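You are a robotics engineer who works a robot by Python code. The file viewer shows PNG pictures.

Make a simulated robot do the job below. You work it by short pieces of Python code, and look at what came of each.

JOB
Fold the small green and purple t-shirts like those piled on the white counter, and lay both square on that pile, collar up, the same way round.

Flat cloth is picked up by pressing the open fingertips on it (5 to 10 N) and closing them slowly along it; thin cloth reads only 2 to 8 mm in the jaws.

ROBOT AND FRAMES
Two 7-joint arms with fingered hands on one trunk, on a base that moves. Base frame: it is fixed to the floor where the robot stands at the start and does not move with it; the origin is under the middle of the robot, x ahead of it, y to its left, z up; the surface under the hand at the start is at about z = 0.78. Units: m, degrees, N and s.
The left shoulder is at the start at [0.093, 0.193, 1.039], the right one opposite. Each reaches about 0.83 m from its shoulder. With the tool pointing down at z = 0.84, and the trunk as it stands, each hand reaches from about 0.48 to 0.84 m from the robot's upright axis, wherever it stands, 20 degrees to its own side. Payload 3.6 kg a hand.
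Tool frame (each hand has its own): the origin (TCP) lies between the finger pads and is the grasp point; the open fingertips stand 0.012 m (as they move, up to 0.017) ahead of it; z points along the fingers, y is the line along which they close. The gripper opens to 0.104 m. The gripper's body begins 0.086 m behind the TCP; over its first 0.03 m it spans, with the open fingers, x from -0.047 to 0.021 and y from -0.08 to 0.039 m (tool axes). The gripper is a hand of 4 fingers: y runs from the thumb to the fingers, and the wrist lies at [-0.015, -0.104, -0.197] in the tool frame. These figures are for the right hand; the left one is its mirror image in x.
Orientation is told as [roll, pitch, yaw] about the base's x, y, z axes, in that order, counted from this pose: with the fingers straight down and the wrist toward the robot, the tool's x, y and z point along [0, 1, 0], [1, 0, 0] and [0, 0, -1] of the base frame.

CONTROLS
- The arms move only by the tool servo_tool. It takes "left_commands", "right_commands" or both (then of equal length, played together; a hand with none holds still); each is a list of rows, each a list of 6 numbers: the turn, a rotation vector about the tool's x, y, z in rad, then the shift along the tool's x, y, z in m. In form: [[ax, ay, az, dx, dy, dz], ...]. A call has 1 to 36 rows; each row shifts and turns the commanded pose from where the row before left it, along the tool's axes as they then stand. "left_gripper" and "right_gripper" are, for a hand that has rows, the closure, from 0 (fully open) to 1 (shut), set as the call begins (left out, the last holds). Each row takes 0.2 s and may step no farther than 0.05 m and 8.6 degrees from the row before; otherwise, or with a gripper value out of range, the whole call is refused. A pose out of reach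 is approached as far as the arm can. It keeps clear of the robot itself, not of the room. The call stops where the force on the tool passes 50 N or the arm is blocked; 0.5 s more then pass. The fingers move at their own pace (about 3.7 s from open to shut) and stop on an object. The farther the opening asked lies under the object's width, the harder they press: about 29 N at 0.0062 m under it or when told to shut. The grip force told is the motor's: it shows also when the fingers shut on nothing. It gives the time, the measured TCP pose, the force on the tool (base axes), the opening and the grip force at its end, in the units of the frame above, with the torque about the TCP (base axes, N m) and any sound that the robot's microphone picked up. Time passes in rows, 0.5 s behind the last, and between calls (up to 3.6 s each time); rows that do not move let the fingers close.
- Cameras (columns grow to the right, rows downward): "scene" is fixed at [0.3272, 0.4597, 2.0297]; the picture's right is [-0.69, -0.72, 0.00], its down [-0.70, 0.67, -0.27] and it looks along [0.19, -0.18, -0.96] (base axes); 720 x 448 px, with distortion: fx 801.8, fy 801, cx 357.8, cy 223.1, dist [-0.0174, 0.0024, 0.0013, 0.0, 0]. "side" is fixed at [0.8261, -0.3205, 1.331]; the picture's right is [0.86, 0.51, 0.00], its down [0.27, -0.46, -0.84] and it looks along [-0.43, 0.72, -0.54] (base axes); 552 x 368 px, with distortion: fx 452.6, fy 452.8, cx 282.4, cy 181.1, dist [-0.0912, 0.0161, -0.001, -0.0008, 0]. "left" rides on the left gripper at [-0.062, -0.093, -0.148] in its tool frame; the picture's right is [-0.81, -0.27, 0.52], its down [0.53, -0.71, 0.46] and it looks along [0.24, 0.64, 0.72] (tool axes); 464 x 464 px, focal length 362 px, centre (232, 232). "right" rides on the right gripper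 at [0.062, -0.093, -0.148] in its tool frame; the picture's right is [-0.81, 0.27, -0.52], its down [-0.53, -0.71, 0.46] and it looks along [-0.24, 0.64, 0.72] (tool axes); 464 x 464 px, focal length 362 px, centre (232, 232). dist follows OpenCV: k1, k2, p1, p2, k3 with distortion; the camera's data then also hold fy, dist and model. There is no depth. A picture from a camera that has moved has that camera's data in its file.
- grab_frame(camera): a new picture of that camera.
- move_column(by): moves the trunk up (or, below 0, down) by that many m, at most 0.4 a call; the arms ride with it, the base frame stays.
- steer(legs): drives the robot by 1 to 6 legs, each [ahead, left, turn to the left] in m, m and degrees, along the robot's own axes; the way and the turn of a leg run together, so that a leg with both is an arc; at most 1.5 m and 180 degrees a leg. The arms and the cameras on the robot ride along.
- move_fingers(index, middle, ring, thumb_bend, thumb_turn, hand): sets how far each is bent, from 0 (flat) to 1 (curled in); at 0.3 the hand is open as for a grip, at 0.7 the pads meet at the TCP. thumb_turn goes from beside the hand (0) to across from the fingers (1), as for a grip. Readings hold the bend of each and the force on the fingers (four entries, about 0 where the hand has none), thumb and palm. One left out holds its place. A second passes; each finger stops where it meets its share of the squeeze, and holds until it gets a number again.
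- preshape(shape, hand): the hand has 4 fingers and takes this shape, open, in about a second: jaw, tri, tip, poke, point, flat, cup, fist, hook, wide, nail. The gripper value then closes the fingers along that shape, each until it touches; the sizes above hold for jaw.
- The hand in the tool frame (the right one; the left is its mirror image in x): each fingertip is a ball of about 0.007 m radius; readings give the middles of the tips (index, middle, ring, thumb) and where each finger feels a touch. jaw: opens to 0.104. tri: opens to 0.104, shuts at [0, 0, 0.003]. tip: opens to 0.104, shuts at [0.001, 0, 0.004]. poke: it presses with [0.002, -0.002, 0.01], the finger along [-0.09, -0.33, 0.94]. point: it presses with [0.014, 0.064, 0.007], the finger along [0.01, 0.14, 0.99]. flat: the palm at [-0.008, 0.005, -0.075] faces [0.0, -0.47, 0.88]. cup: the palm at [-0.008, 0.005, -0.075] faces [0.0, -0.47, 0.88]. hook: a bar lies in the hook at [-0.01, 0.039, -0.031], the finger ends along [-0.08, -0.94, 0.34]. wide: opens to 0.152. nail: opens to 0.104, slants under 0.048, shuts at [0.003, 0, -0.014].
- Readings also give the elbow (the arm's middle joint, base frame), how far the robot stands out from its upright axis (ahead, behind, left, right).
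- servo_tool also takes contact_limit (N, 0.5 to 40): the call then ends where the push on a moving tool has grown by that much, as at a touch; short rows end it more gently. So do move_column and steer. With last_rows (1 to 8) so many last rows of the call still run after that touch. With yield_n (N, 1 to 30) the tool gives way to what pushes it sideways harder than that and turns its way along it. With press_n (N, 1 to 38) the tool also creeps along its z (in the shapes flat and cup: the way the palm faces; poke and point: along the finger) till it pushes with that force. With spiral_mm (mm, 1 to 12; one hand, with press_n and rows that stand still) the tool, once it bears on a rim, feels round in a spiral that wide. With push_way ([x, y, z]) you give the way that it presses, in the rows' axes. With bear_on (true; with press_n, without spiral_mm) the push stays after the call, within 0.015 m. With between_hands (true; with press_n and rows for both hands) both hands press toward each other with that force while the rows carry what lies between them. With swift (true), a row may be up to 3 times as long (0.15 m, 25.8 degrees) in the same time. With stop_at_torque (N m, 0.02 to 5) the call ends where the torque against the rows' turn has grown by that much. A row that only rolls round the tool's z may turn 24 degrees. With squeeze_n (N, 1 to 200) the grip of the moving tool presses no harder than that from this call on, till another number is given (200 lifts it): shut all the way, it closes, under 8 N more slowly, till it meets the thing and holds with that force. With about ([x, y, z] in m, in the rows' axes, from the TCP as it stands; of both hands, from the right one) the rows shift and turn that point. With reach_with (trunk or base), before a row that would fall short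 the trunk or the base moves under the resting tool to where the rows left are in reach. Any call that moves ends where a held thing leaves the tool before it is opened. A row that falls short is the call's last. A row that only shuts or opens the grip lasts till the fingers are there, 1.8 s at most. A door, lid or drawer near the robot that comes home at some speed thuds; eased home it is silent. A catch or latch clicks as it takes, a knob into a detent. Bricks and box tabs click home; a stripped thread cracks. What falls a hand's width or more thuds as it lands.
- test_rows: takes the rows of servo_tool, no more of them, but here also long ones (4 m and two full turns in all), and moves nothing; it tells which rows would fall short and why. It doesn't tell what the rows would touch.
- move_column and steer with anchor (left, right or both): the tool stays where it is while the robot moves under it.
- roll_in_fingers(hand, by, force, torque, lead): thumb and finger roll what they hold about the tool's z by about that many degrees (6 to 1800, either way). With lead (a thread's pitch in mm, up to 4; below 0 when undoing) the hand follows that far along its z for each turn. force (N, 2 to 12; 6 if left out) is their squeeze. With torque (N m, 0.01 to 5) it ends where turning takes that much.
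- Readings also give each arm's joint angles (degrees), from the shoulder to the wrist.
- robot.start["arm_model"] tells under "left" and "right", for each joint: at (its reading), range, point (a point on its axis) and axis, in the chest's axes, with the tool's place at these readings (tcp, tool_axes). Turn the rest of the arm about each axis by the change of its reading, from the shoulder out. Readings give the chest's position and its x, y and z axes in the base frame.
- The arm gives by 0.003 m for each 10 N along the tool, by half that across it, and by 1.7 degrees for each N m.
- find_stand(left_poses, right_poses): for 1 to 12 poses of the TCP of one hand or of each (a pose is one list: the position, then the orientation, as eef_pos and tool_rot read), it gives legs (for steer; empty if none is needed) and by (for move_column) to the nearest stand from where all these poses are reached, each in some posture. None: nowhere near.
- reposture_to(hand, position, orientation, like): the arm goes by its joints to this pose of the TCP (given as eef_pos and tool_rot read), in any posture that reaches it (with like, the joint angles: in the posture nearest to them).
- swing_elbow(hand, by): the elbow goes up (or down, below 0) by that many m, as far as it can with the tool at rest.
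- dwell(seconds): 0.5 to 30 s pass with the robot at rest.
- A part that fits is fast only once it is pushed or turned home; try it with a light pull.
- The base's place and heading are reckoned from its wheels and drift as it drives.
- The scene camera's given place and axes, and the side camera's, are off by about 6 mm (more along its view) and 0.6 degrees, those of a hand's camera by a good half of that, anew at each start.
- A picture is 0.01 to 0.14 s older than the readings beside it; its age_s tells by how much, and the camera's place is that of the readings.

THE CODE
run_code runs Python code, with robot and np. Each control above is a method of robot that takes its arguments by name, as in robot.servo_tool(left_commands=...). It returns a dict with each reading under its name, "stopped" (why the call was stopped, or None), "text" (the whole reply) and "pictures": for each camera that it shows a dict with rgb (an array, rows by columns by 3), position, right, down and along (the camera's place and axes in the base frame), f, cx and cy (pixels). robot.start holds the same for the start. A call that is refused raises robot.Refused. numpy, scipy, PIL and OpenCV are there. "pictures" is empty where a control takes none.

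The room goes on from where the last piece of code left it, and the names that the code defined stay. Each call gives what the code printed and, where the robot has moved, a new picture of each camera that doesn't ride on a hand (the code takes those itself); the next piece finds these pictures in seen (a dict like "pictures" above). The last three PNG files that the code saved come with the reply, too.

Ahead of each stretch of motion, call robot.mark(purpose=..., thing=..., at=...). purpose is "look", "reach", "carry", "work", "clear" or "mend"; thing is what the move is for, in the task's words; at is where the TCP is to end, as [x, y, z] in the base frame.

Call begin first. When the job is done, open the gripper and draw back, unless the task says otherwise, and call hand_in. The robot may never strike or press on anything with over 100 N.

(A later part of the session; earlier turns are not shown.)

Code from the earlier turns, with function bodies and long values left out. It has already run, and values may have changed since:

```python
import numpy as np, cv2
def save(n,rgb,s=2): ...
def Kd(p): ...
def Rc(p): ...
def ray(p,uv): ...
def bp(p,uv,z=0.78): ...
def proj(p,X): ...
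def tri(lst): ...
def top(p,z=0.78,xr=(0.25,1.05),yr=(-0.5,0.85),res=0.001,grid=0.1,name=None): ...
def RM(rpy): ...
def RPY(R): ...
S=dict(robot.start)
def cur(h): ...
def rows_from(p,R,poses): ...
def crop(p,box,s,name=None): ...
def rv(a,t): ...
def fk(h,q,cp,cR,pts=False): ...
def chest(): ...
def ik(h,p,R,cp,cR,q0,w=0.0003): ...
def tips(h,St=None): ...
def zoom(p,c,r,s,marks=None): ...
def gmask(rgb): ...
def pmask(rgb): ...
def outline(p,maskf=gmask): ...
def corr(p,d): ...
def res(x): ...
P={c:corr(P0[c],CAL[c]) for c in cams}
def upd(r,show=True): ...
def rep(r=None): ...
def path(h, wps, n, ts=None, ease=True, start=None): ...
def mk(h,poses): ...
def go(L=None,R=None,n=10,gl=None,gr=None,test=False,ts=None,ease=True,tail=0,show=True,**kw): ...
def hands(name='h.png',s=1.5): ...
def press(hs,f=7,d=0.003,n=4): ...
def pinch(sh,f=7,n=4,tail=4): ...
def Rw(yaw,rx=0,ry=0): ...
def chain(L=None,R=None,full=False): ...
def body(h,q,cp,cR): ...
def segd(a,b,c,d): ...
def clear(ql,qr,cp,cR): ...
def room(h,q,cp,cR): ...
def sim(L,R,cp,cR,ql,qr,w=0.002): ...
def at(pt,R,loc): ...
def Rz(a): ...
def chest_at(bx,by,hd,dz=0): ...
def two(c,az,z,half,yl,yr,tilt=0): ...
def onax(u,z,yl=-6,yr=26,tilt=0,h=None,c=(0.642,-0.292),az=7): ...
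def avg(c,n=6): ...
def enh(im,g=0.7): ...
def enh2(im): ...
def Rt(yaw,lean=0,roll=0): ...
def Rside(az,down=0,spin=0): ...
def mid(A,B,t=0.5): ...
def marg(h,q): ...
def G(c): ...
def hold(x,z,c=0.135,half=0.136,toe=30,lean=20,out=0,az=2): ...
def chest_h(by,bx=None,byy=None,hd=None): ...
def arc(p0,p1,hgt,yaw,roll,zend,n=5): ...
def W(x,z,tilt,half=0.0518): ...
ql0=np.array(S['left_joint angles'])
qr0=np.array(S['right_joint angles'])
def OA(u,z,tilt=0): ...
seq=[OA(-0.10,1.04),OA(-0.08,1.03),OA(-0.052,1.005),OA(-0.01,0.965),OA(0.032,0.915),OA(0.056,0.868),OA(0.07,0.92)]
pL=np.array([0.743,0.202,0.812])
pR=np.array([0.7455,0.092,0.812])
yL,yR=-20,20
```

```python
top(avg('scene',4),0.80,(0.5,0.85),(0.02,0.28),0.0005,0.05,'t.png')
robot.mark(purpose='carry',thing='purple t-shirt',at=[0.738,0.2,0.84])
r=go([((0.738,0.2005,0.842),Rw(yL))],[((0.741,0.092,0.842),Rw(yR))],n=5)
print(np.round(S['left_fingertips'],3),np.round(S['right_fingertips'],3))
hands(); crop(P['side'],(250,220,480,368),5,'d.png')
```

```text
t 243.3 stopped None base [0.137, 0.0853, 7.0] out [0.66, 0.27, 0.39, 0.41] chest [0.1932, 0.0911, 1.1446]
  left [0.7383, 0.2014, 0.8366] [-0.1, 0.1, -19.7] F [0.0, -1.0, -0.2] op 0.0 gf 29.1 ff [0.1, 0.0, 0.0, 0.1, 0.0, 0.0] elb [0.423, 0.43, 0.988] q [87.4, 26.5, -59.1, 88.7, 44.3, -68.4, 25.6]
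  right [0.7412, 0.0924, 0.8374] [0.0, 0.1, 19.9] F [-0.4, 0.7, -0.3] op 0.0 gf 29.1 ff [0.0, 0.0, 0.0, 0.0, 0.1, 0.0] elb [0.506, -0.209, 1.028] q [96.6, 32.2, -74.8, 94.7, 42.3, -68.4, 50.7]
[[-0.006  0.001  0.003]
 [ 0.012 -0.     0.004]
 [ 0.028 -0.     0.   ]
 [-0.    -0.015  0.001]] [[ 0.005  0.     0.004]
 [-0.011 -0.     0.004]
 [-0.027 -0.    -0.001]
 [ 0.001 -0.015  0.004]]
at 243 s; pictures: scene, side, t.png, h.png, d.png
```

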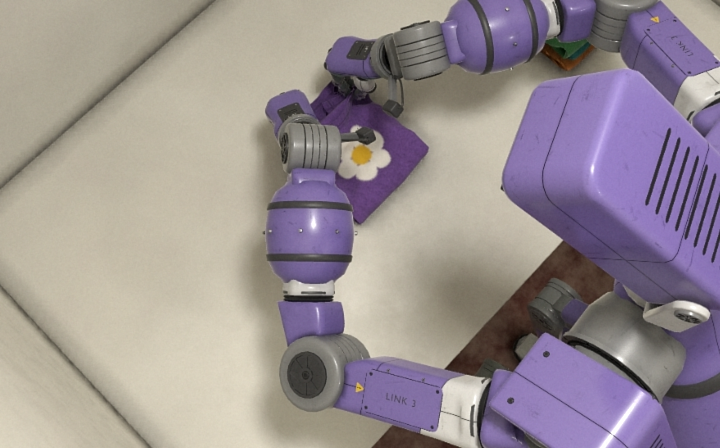

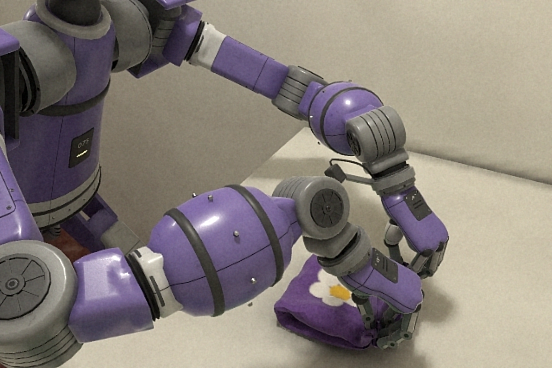

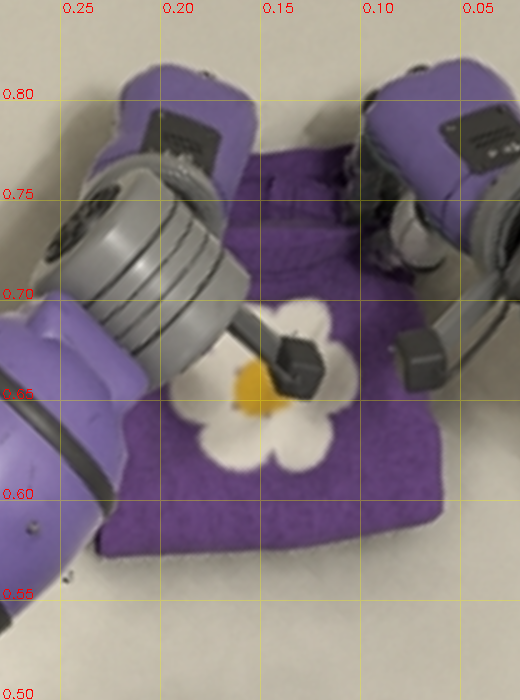

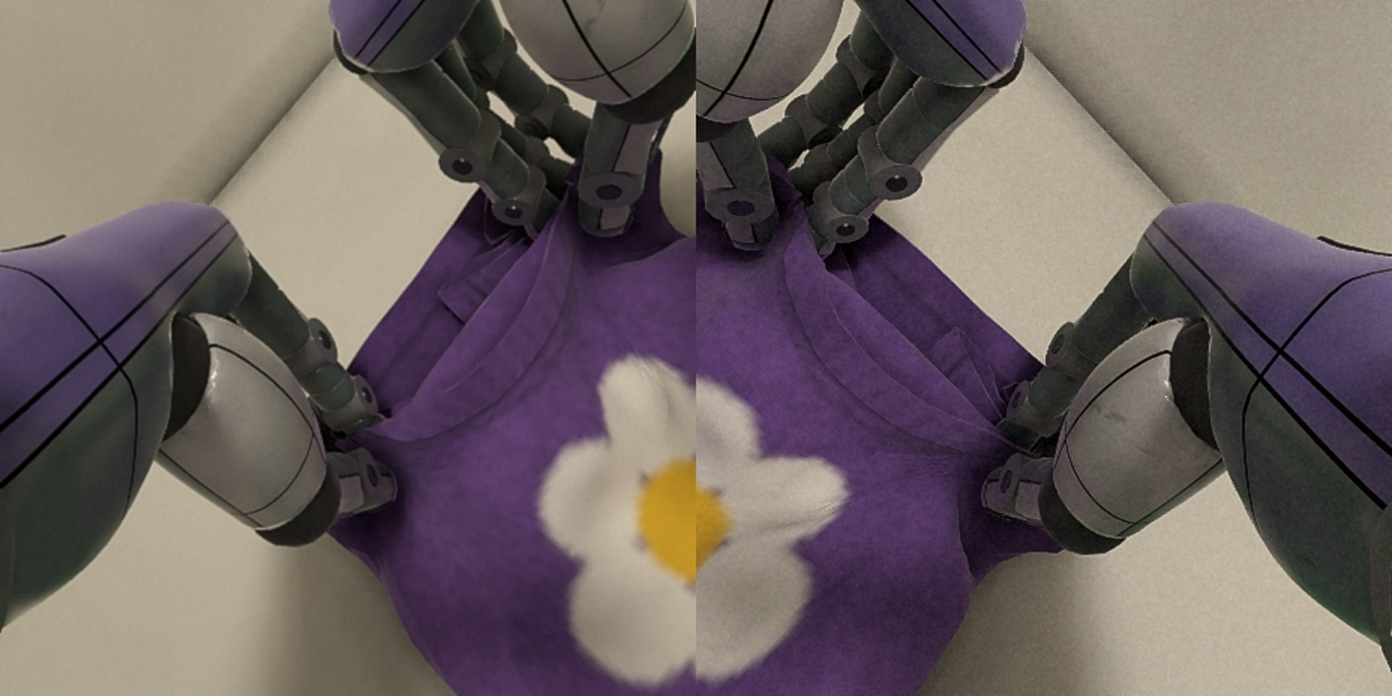

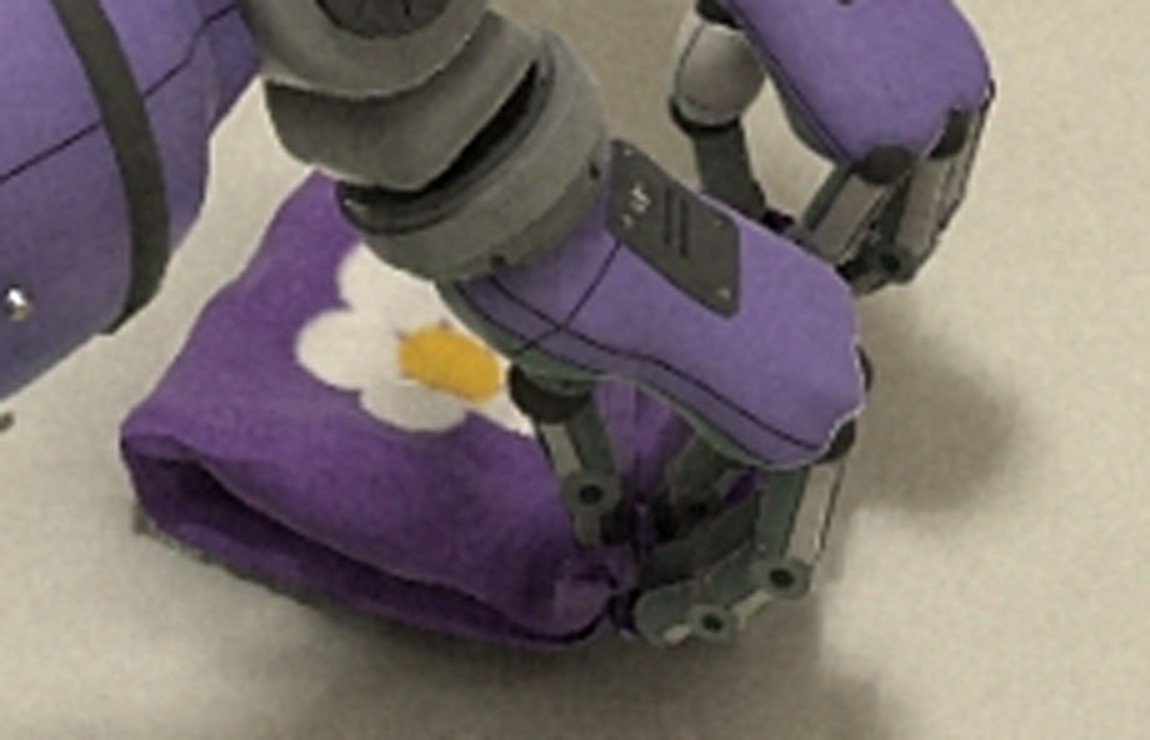

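```python
ql0=np.array(S['left_joint angles']); qr0=np.array(S['right_joint angles'])
HF=0.0545
def H(c,az,z,tilt=0): return two(c,az,z,HF,az-21.3,az+18.7,tilt)
def OA(u,z,tilt=0,v=0,az=7):
    a=np.radians(7); return H((0.642+u*np.cos(a)-v*np.sin(a),-0.292+u*np.sin(a)+v*np.cos(a)),az,z,tilt)
A=[H((0.715,0.146),1.3,0.895,-6),H((0.675,0.143),2,0.955,-12),H((0.65,0.11),7,1.015,-16),H((0.65,0.05),14,1.055,-18)]
ql,qr=sim([s[0] for s in A],[s[1] for s in A],*chest(),ql0,qr0)
b=(0.118,0.10,-21)
for t0 in (-18,-8):
    seq=[OA(-0.10,1.055,-18,0.07,-3),OA(-0.105,1.055,t0,0.0),OA(-0.085,1.035,t0),OA(-0.052,1.01,t0*0.8),OA(-0.01,0.975,t0*.6),OA(0.032,0.925,t0*.3),OA(0.056,0.868)]
    print(t0); sim([s[0] for s in seq],[s[1] for s in seq],*chest_at(*b),ql,qr)
print(chain([s[0] for s in A],[s[1] for s in A]))
```

```text
0 0 [ 88  31 -57 103  41 -74  32] [ 99  36 -73 108  39 -76  57] [0.012 6.    6.   ] (np.float64(0.165), np.float64(0.179)) (np.float64(0.165), np.float64(0.221))
0 0 [ 90  35 -54 119  39 -82  39] [103  39 -71 123  37 -85  61] [0.012 6.    6.   ] (np.float64(0.181), np.float64(0.161)) (np.float64(0.225), np.float64(0.206))
0 0 [ 97  28 -55 126  35 -98  49] [107  48 -65 131  45 -84  56] [0.012 6.    6.   ] (np.float64(0.203), np.float64(0.193)) (np.float64(0.263), np.float64(0.167))
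0 0 [ 105   13  -59  121   30 -112   58] [108  62 -58 130  60 -71  40] [0.012 6.    6.   ] (np.float64(0.235), np.float64(0.271)) (np.float64(0.283), np.float64(0.113))
-18
0 0 [ 121    1  -76  107   39 -113   82] [103  72 -54 120  81 -57  10] [0.012 6.    6.   ] (np.float64(0.304), np.float64(0.375)) (np.float64(0.286), np.float64(0.044))
0 0 [ 124  -15  -78   82   36 -113   85] [100  70 -49  99 101 -60 -24] [0.012 6.    6.   ] (np.float64(0.304), np.float64(0.375)) (np.float64(0.277), np.float64(0.018))
0 0 [ 122  -13  -80   82   35 -110   84] [ 99  67 -51  97  99 -58 -25] [0.012 6.    6.   ] (np.float64(0.303), np.float64(0.375)) (np.float64(0.269), np.float64(0.019))
0 0 [ 119  -10  -80   79   35 -104   82] [101  59 -54  90  95 -60 -25] [0.012 6.    6.   ] (np.float64(0.279), np.float64(0.375)) (np.float64(0.26), np.float64(0.024))
0 0 [116  -6 -81  74  35 -96  79] [103  50 -58  79  91 -61 -27] [0.012 6.    6.   ] (np.float64(0.245), np.float64(0.375)) (np.float64(0.245), np.float64(0.031))
0 0 [112  -5 -80  65  36 -86  74] [104  38 -61  61  90 -62 -33] [0.012 6.    6.   ] (np.float64(0.195), np.float64(0.375)) (np.float64(0.195), np.float64(0.038))
0 0 [107  -6 -80  54  38 -76  69] [105  27 -63  41  89 -63 -42] [0.012 6.    6.   ] (np.float64(0.138), np.float64(0.375)) (np.float64(0.138), np.float64(0.041))
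-8
0 0 [ 121    1  -76  107   39 -113   82] [103  72 -54 120  81 -57  10] [0.012 6.    6.   ] (np.float64(0.304), np.float64(0.375)) (np.float64(0.286), np.float64(0.044))
0 0 [ 123  -14  -73   79   42 -111   83] [107  64 -52  93  98 -73 -20] [0.012 6.    6.   ] (np.float64(0.304), np.float64(0.375)) (np.float64(0.285), np.float64(0.02))
0 0 [ 121  -12  -74   79   40 -108   82] [106  61 -54  91  96 -71 -21] [0.012 6.    6.   ] (np.float64(0.304), np.float64(0.375)) (np.float64(0.277), np.float64(0.022))
0 0 [ 118   -9  -75   76   40 -103   80] [106  54 -56  84  93 -70 -23] [0.012 6.    6.   ] (np.float64(0.28), np.float64(0.375)) (np.float64(0.27), np.float64(0.027))
0 0 [115  -6 -77  72  39 -95  76] [106  46 -59  73  90 -68 -26] [0.012 6.    6.   ] (np.float64(0.245), np.float64(0.375)) (np.float64(0.245), np.float64(0.035))
0 0 [111  -5 -78  63  38 -86  72] [106  36 -61  58  89 -66 -33] [0.012 6.    6.   ] (np.float64(0.195), np.float64(0.375)) (np.float64(0.195), np.float64(0.039))
0 0 [107  -6 -79  54  37 -77  69] [104  27 -62  41  89 -63 -42] [0.012 6.    6.   ] (np.float64(0.138), np.float64(0.375)) (np.float64(0.138), np.float64(0.041))
ok
at 246 s; pictures: scene, side
```

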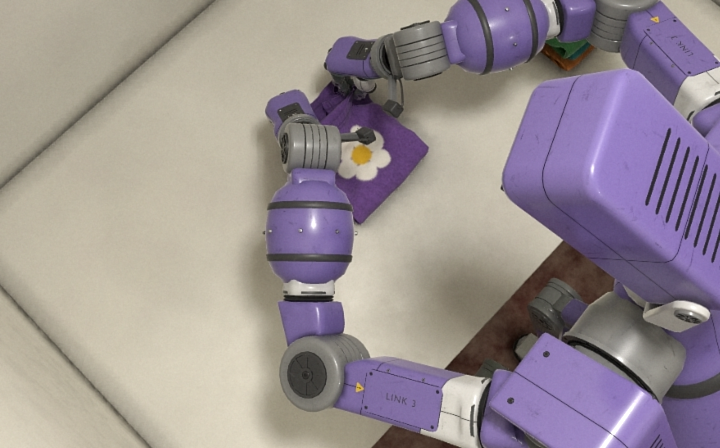

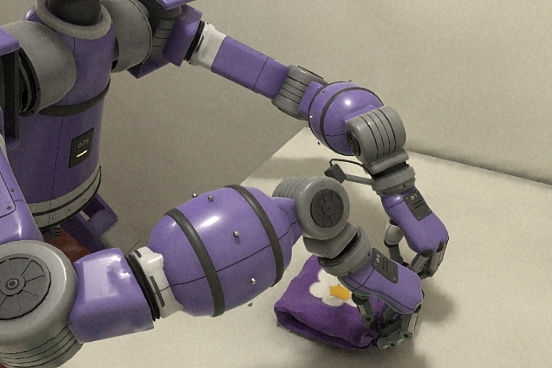

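```python
A=[H((0.715,0.146),1.3,0.895,-5),H((0.685,0.14),2,0.96,-9),H((0.675,0.10),7,1.02,-11),H((0.685,0.03),15,1.058,-12)]
ql,qr=sim([s[0] for s in A],[s[1] for s in A],*chest(),ql0,qr0)
for t in (0.25,0.5,0.75,1):
    bb=np.array([0.137,0.0853,7])*(1-t)+np.array(b)*t
    print(room('right',qr,*chest_at(*bb)),room('left',ql,*chest_at(*bb)))
robot.mark(purpose='carry',thing='purple t-shirt',at=A[-1][0][0].tolist())
r=go([s[0] for s in A],[s[1] for s in A],n=16)
hands(); save('d.png',P['side']['rgb'],2.5)
```

```text
0 0 [ 89  31 -57 103  42 -74  31] [100  36 -73 108  40 -76  56] [0.012 6.    6.   ] (np.float64(0.165), np.float64(0.181)) (np.float64(0.165), np.float64(0.222))
0 0 [ 92  33 -54 114  43 -83  37] [104  39 -70 119  42 -84  59] [0.012 6.    6.   ] (np.float64(0.19), np.float64(0.17)) (np.float64(0.23), np.float64(0.208))
0 0 [100  25 -55 117  41 -96  47] [109  47 -64 122  53 -82  50] [0.012 6.    6.   ] (np.float64(0.219), np.float64(0.21)) (np.float64(0.27), np.float64(0.169))
0 0 [ 108    9  -59  107   35 -107   57] [109  59 -57 117  69 -73  28] [0.012 6.    6.   ] (np.float64(0.254), np.float64(0.292)) (np.float64(0.284), np.float64(0.123))
(np.float64(0.284), np.float64(0.73), np.float64(0.094)) (np.float64(0.254), np.float64(0.335), np.float64(0.454))
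(np.float64(0.284), np.float64(0.733), np.float64(0.073)) (np.float64(0.254), np.float64(0.352), np.float64(0.411))
(np.float64(0.284), np.float64(0.732), np.float64(0.058)) (np.float64(0.254), np.float64(0.363), np.float64(0.367))
(np.float64(0.284), np.float64(0.729), np.float64(0.051)) (np.float64(0.254), np.float64(0.375), np.float64(0.314))
t 249.6 stopped None base [0.137, 0.0853, 7.0] out [0.59, 0.27, 0.29, 0.52] chest [0.193, 0.091, 1.1449]
  left [0.6706, 0.0819, 1.0578] [4.6, -11.2, -6.7] F [-0.4, -0.7, -0.6] op 0.0 gf 28.6 ff [0.1, 0.0, 0.0, 0.1, 0.0, 0.0] elb [0.491, 0.352, 1.098] q [111.3, 10.4, -62.1, 107.4, 38.1, -105.1, 60.2]
  right [0.6986, -0.0232, 1.0584] [-4.2, -11.7, 34.4] F [-0.4, 0.9, -0.6] op 0.0 gf 29.0 ff [0.1, 0.1, 0.0, 0.0, 0.1, 0.1] elb [0.442, -0.331, 1.117] q [110.0, 59.3, -58.1, 117.6, 69.0, -71.6, 28.3]
at 250 s; pictures: scene, side, h.png, d.png
```

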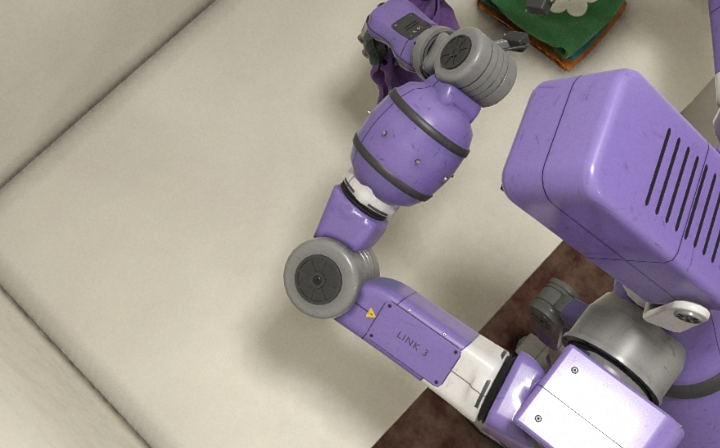

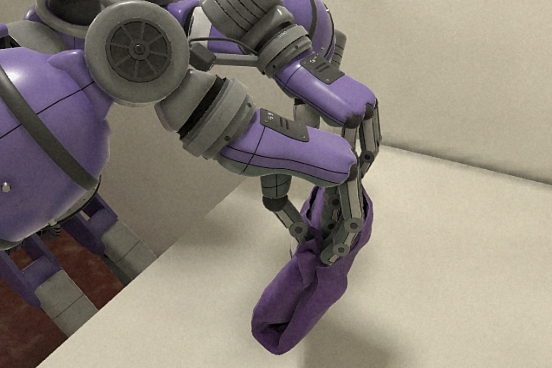

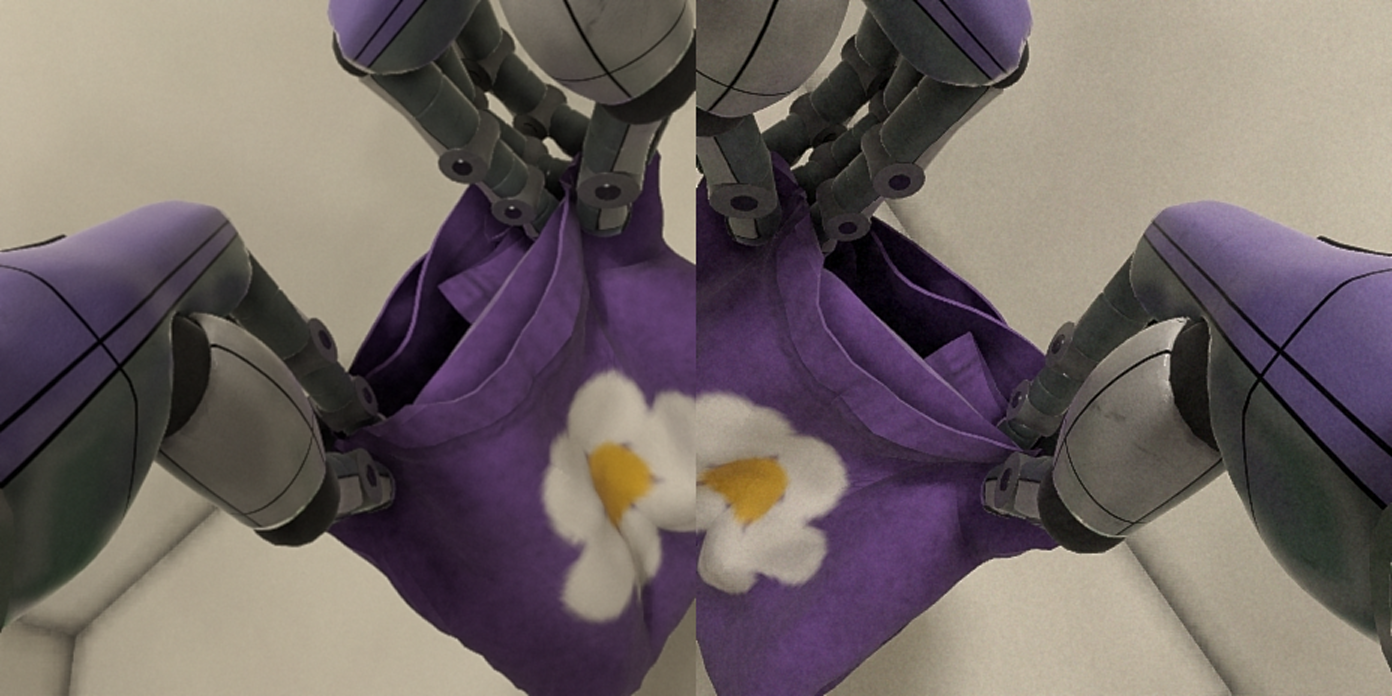

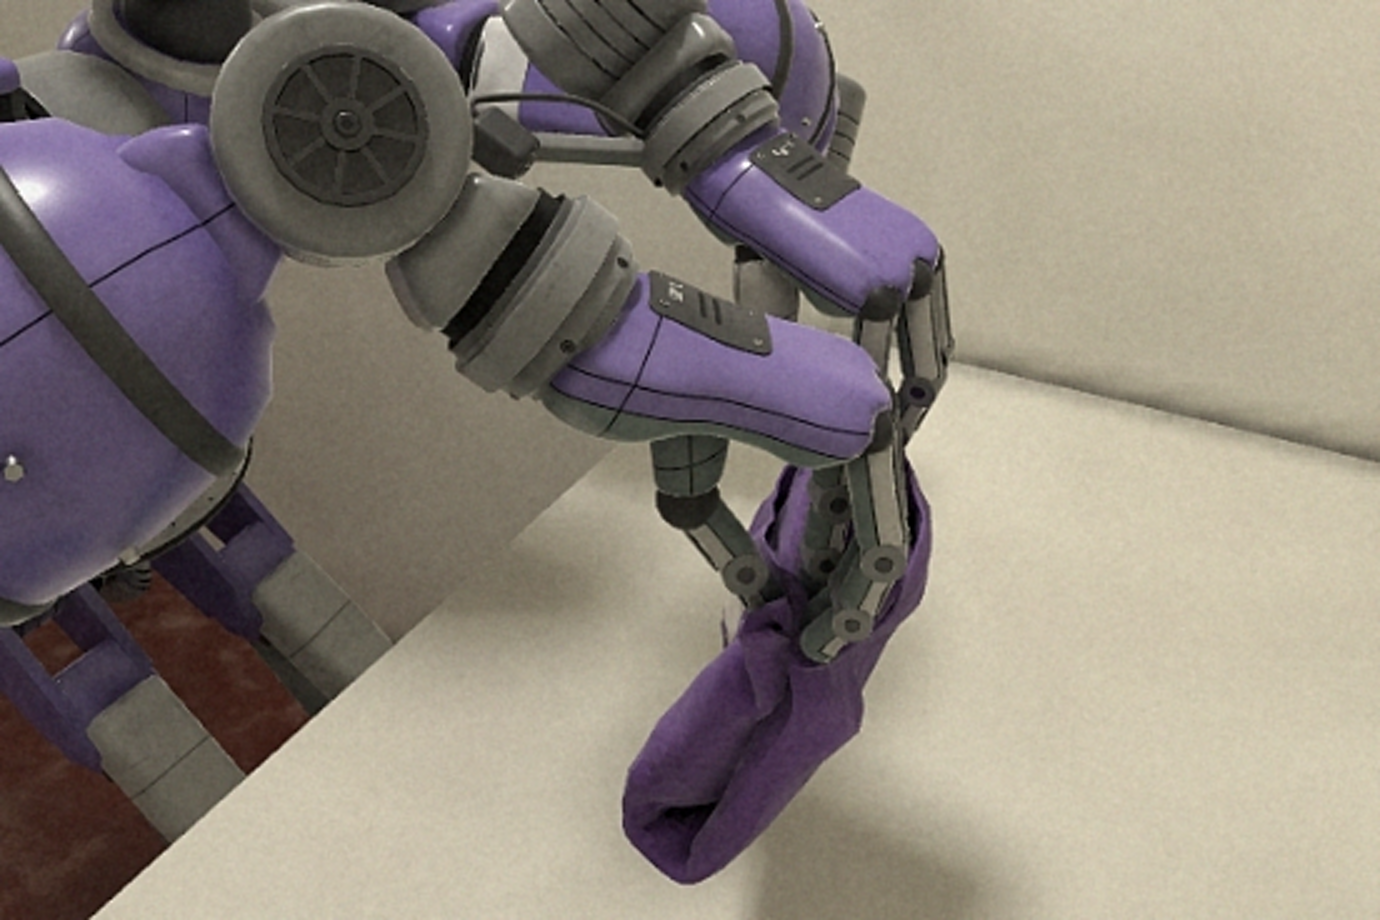

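```python
a=np.radians(15); uu=np.array([np.cos(a),np.sin(a),0]); vv=np.array([-uu[1],uu[0],0]); c0=np.array([0.6846,0.029,0])
for uv in [(275,353),(251,325),(263,345)]:
    for z in (0.88,0.90,0.92,0.94):
        p=bp(P['side'],[uv],z)[0]; print(uv,z,round((p-c0)@uu,3),round((p-c0)@vv,3))
Hang={k:P[k] for k in P}
```

```text
(275, 353) 0.88 -0.049 -0.059
(275, 353) 0.9 -0.044 -0.072
(275, 353) 0.92 -0.04 -0.086
(275, 353) 0.94 -0.036 -0.1
(251, 325) 0.88 -0.089 -0.027
(251, 325) 0.9 -0.083 -0.042
(251, 325) 0.92 -0.077 -0.057
(251, 325) 0.94 -0.071 -0.073
(263, 345) 0.88 -0.066 -0.052
(263, 345) 0.9 -0.061 -0.066
(263, 345) 0.92 -0.056 -0.08
(263, 345) 0.94 -0.051 -0.094
at 250 s; pictures: none, as the robot has not moved
```

```python
robot.mark(purpose='carry',thing='purple t-shirt',at=[0.588,-0.153,1.058])
r=upd(robot.steer(legs=[[-0.02,0.013,-28]]))
hands(); save('d.png',P['side']['rgb'],2.5)
ql0=np.array(S['left_joint angles']); qr0=np.array(S['right_joint angles']); print(room('right',qr0,*chest()))
```

```text
t 251.7 stopped None base [0.1145, 0.0968, -21.4] out [0.59, 0.27, 0.29, 0.52] chest [0.1709, 0.0777, 1.1448]
  left [0.5878, -0.1555, 1.0576] [4.5, -11.2, -34.9] F [-0.4, -0.5, -0.6] op 0.0 gf 28.7 ff [0.0, 0.0, 0.1, 0.0, 0.0, 0.0] elb [0.557, 0.167, 1.098] q [111.3, 10.5, -62.0, 107.5, 38.1, -105.1, 60.1]
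  right [0.5624, -0.2613, 1.0581] [-4.3, -11.6, 6.2] F [0.2, 0.8, -0.6] op 0.0 gf 28.9 ff [0.0, 0.0, 0.0, 0.0, 0.0, 0.1] elb [0.191, -0.412, 1.117] q [110.1, 59.3, -58.1, 117.6, 69.0, -71.7, 28.3]
(np.float64(0.287), np.float64(0.73), np.float64(0.05))
at 252 s; pictures: scene, side, h.png, d.png
```

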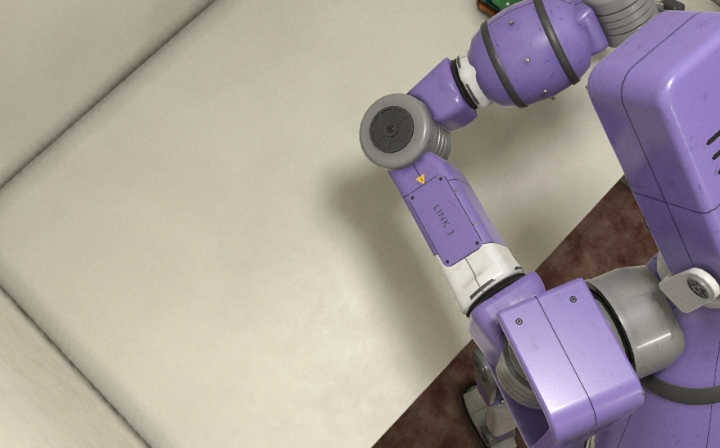

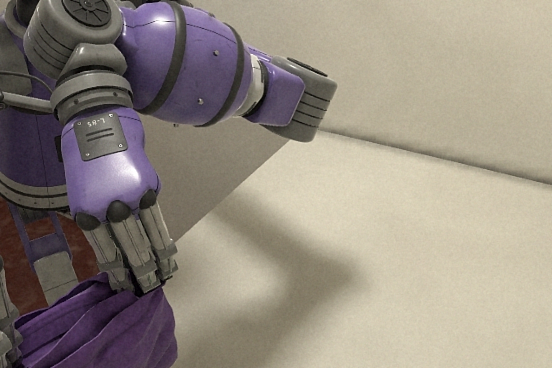

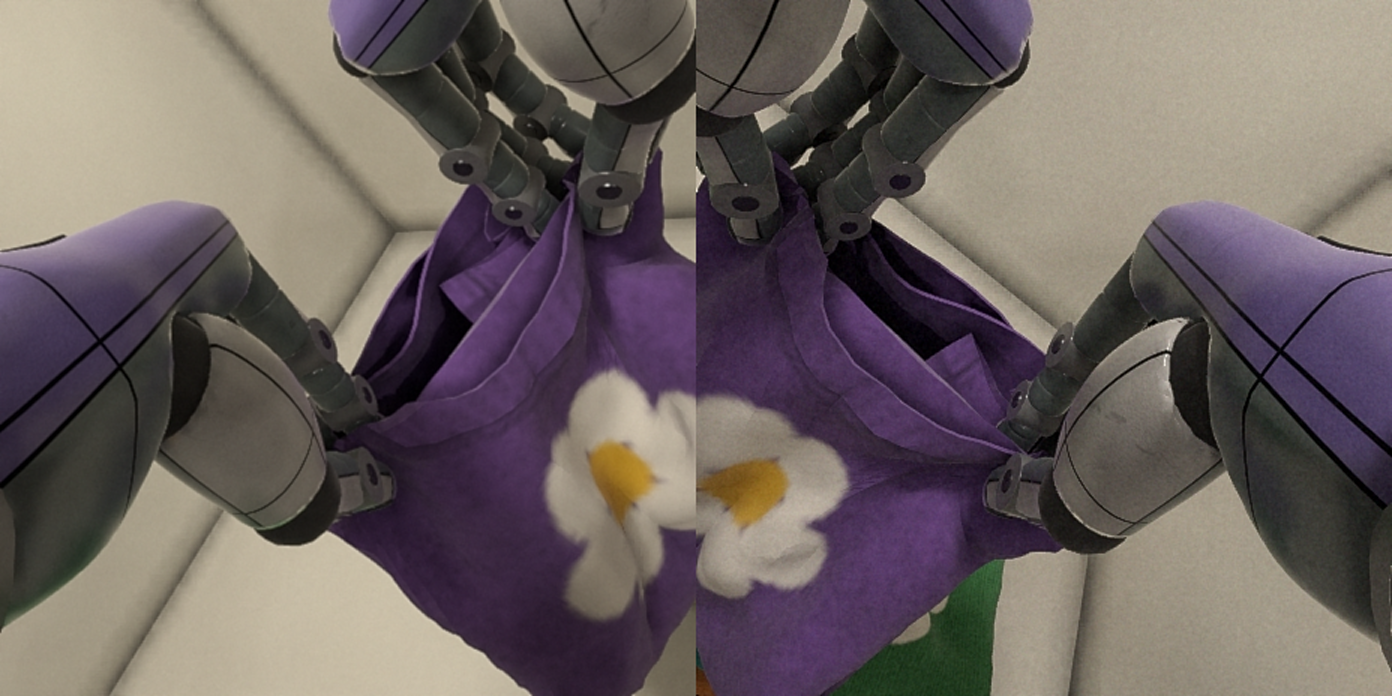

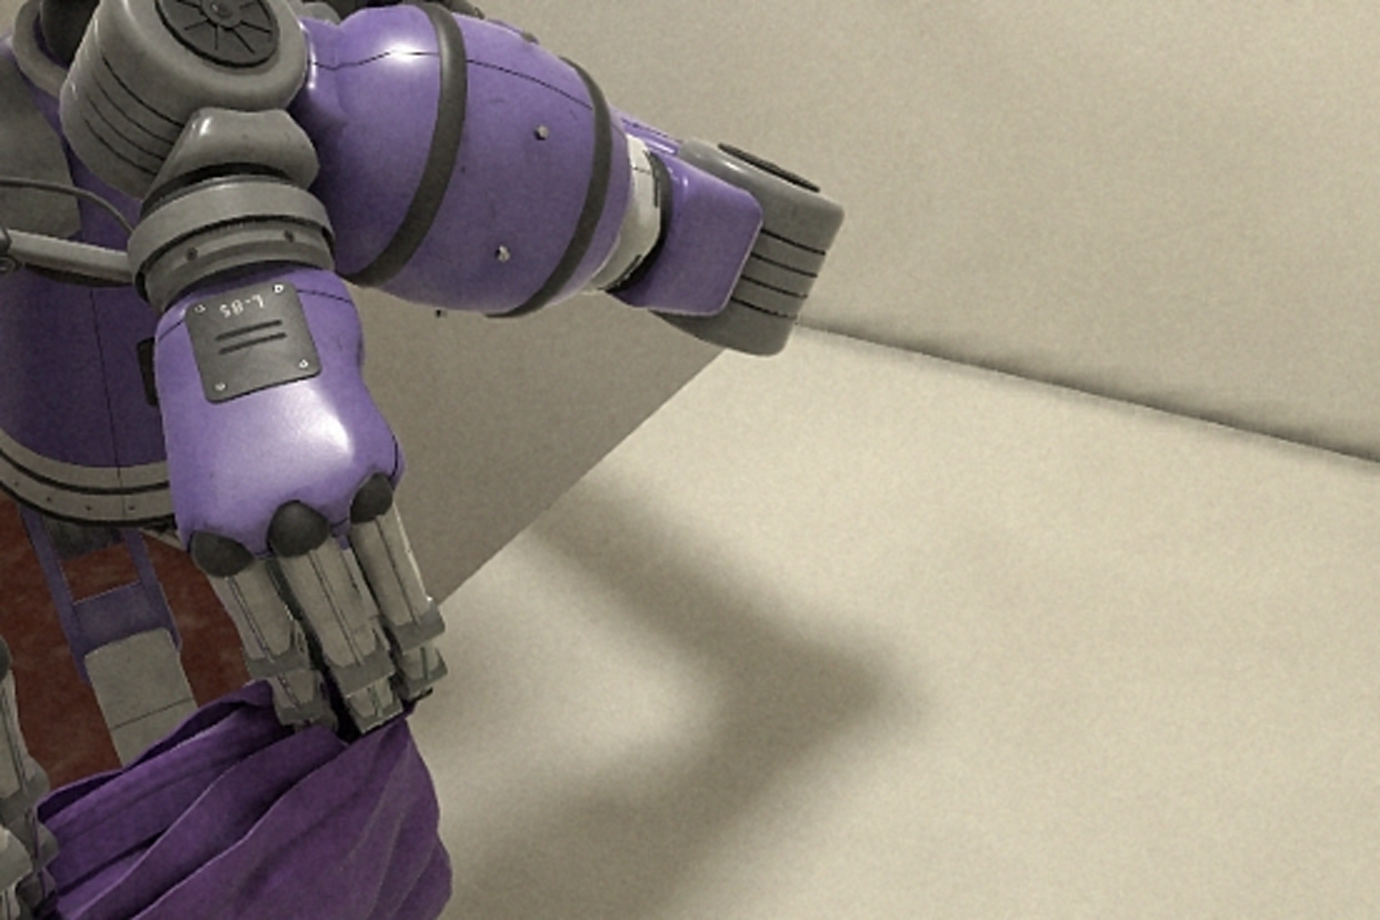

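```python
tl=tips('left'); uv=proj(P['side'],tl); print(uv.round(1))
z1=zoom(P['side'],(145,275),50,6,uv)
ims=[top(P[c],0.78,(0.45,1.1),(-0.6,-0.1),0.001,0.05) for c in ('left','right')]
a=np.radians(7); u=np.array([np.cos(a),np.sin(a),0]); v=np.array([-u[1],u[0],0]); c=np.array([0.642,-0.292,0])
for im in ims:
    f=lambda p:(int((-0.1-p[1])/0.001),int((1.1-p[0])/0.001))
    cv2.line(im,f((0.45,-0.519+0.04*0.45)),f((1.1,-0.519+0.04*1.1)),(0,255,255),1)
    cv2.polylines(im,[np.array([f(c+su*0.1075*u+sv*0.0875*v) for su,sv in((1,1),(1,-1),(-1,-1),(-1,1))])],True,(0,255,255),1)
save('t.png',np.hstack(ims),1.4); save('z.png',z1,1)
# same check with the hang picture before the turn
```

```text
[[128.  294.6]
 [149.5 287.3]
 [165.8 277. ]
 [132.1 281.1]]
at 252 s; pictures: t.png, z.png
```

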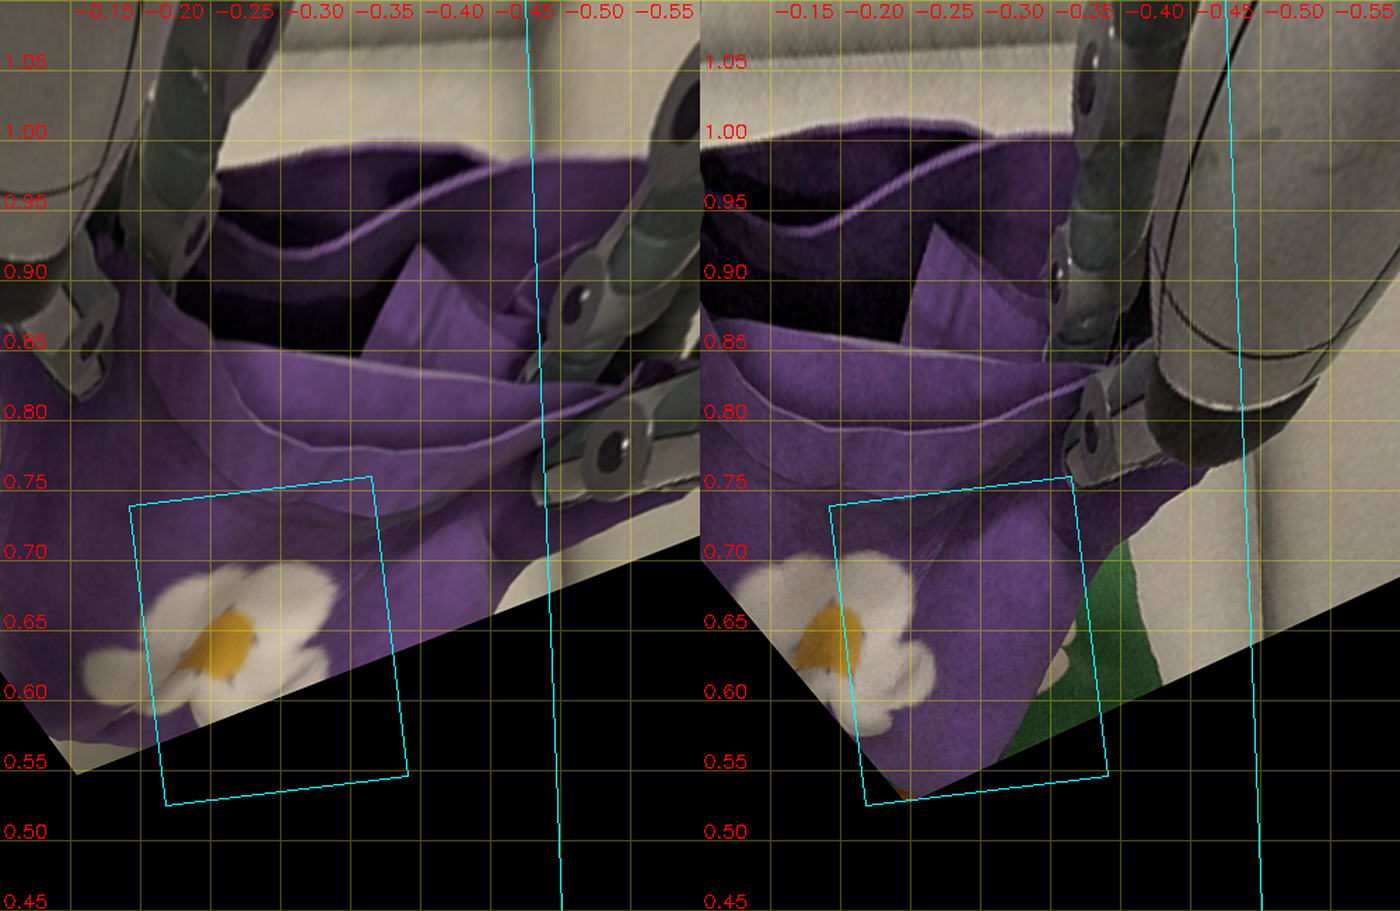

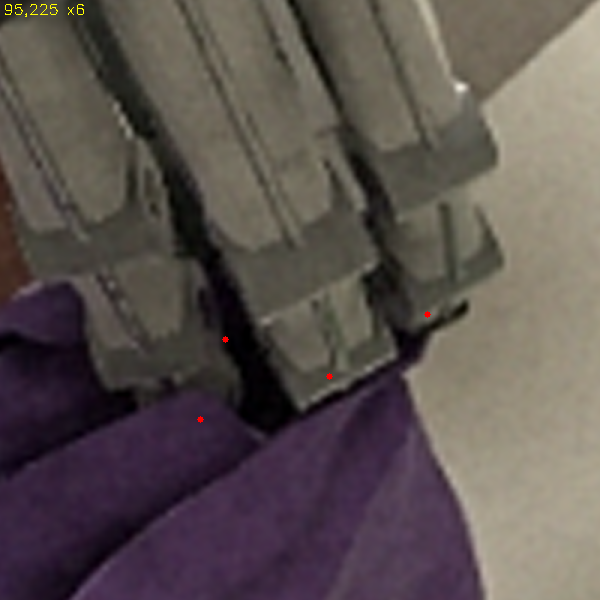

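```python
A=[OA(-0.05,1.055,-12,0.035,0),OA(-0.045,1.035,-10,-0.002)]
B=[OA(-0.025,1.01,-9),OA(0.005,0.98,-7),OA(0.036,0.935,-4),OA(0.057,0.875)]
sim([s[0] for s in A+B],[s[1] for s in A+B],*chest(),ql0,qr0)
print(chain([s[0] for s in A+B],[s[1] for s in A+B]))
robot.mark(purpose='carry',thing='purple t-shirt',at=B[-1][0][0].tolist())
r=go([s[0] for s in A],[s[1] for s in A],n=10)
hands(); save('d.png',P['side']['rgb'],2)
```

```text
0 0 [ 115   -3  -66   91   32 -109   69] [107  58 -54  99  85 -67  -4] [0.012 6.    6.   ] (np.float64(0.285), np.float64(0.377)) (np.float64(0.278), np.float64(0.051))
0 0 [ 115  -11  -68   76   29 -108   73] [106  54 -53  84  93 -70 -23] [0.012 6.    6.   ] (np.float64(0.287), np.float64(0.377)) (np.float64(0.271), np.float64(0.025))
0 0 [ 113   -9  -69   75   29 -104   72] [105  50 -54  80  91 -68 -24] [0.012 6.    6.   ] (np.float64(0.273), np.float64(0.377)) (np.float64(0.263), np.float64(0.03))
0 0 [110  -7 -69  71  29 -98  70] [105  44 -57  71  89 -67 -27] [0.012 6.    6.   ] (np.float64(0.25), np.float64(0.377)) (np.float64(0.25), np.float64(0.035))
0 0 [107  -6 -70  64  29 -90  67] [105  36 -59  59  87 -66 -33] [0.012 6.    6.   ] (np.float64(0.205), np.float64(0.377)) (np.float64(0.205), np.float64(0.039))
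0 0 [103  -6 -70  55  30 -80  65] [105  26 -60  41  87 -64 -41] [0.012 6.    6.   ] (np.float64(0.145), np.float64(0.377)) (np.float64(0.145), np.float64(0.041))
ok
t 255.4 stopped None base [0.1144, 0.0968, -21.4] out [0.67, 0.27, 0.26, 0.5] chest [0.1704, 0.0777, 1.1451]
  left [0.5902, -0.2455, 1.0347] [3.6, -9.4, -14.8] F [-0.1, -0.8, -0.7] op 0.0 gf 28.8 ff [0.0, 0.1, 0.1, 0.0, 0.0, 0.1] elb [0.512, 0.073, 1.168] q [126.0, -8.1, -81.7, 76.2, 46.4, -99.9, 82.6]
  right [0.6031, -0.3538, 1.0344] [-3.2, -9.4, 26.1] F [-0.4, 1.0, -0.7] op 0.0 gf 29.0 ff [0.0, 0.0, 0.0, 0.0, 0.0, 0.0] elb [0.214, -0.404, 1.106] q [107.7, 54.5, -55.5, 83.7, 94.1, -68.5, -23.4]
at 256 s; pictures: scene, side, h.png, d.png
```

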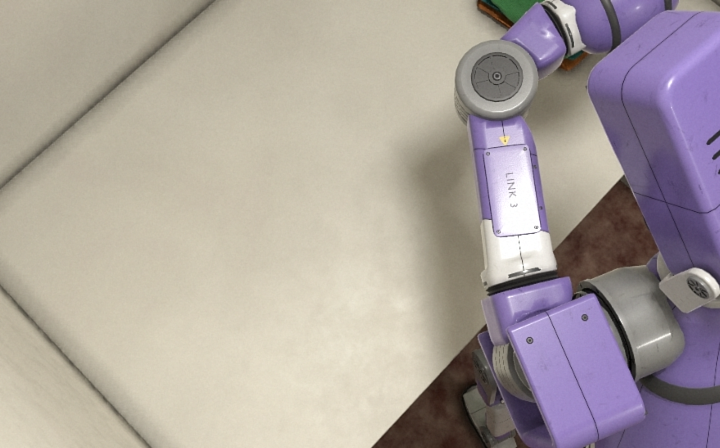

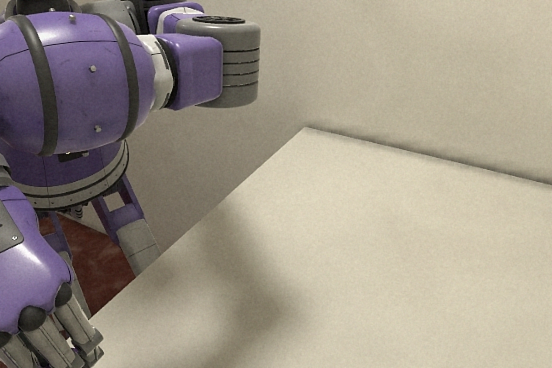

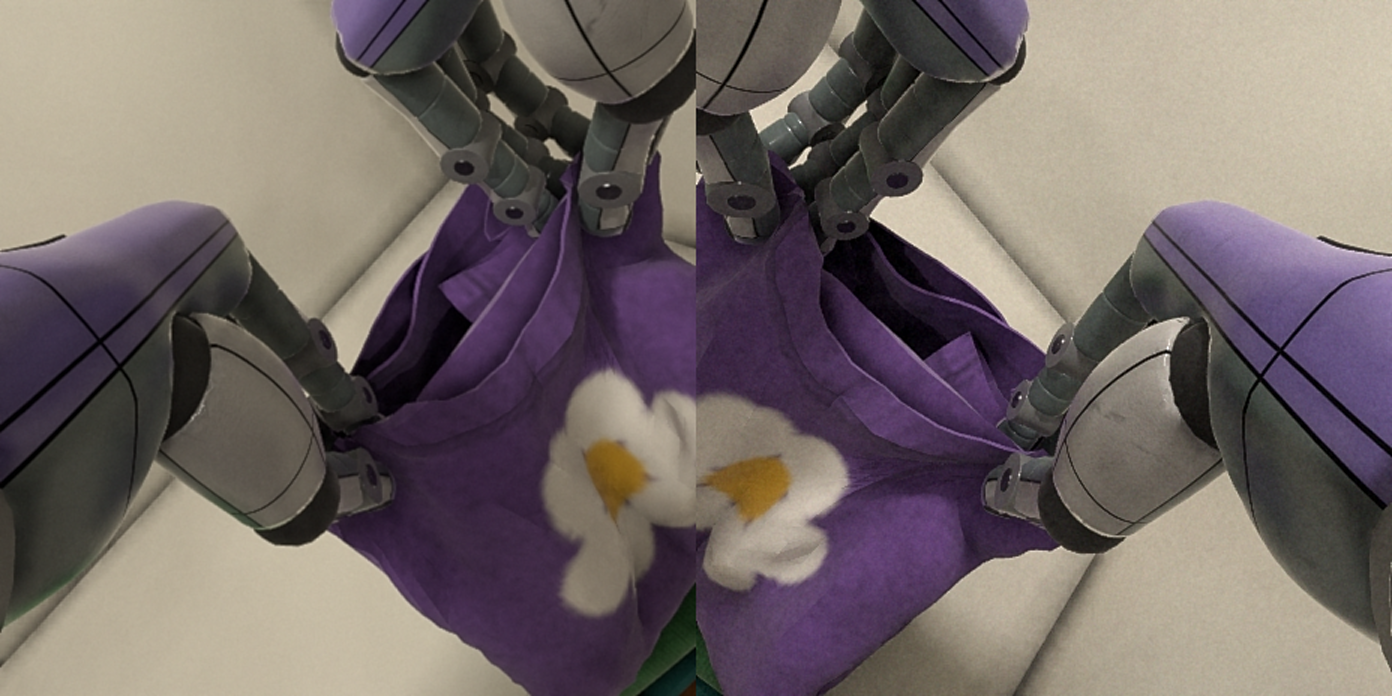

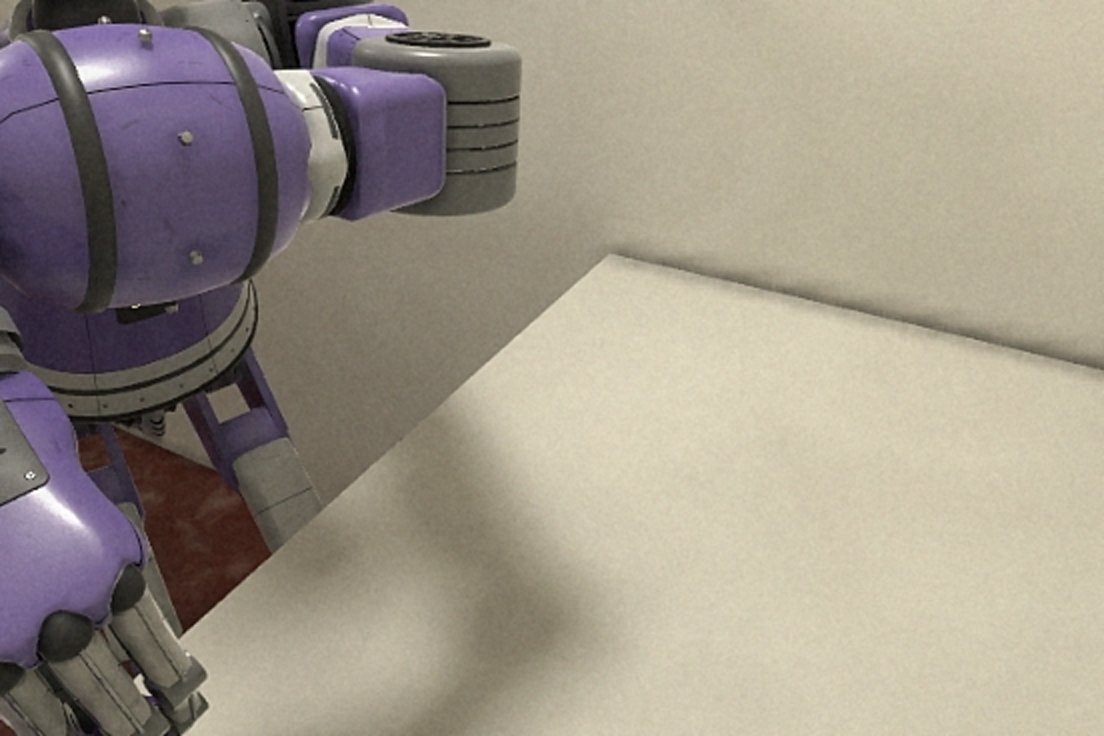

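```python
def UV(p): return np.round([(p-c)@u,(p-c)@v,p[2]],3)
pl2=avg('left',4); pr2=avg('right',4)
A1=np.clip(pl2['rgb'][340:464,340:464].astype(float)*2.5,0,255).astype(np.uint8); A2=np.clip(pr2['rgb'][340:464,0:124].astype(float)*2.5,0,255).astype(np.uint8)
save('z.png',np.hstack([A1,A2]),6)
for nm,p,uv in [('purple L',pl2,(418,460)),('purple L2',pl2,(462,392)),('green near L',pl2,(450,443)),('purple R',pr2,(6,450))]:
    print(nm,[UV(bp(p,[uv],z)[0]) for z in (0.83,0.86,0.89,0.92)])
```

```text
purple L [array([-0.089,  0.061,  0.83 ]), array([-0.097,  0.058,  0.86 ]), array([-0.105,  0.055,  0.89 ]), array([-0.113,  0.051,  0.92 ])]
purple L2 [array([-0.083,  0.001,  0.83 ]), array([-0.091,  0.004,  0.86 ]), array([-0.1  ,  0.006,  0.89 ]), array([-0.108,  0.008,  0.92 ])]
green near L [array([-0.097,  0.036,  0.83 ]), array([-0.104,  0.035,  0.86 ]), array([-0.112,  0.034,  0.89 ]), array([-0.119,  0.033,  0.92 ])]
purple R [array([-0.102, -0.043,  0.83 ]), array([-0.109, -0.042,  0.86 ]), array([-0.116, -0.041,  0.89 ]), array([-0.123, -0.04 ,  0.92 ])]
at 256 s; pictures: z.png
```

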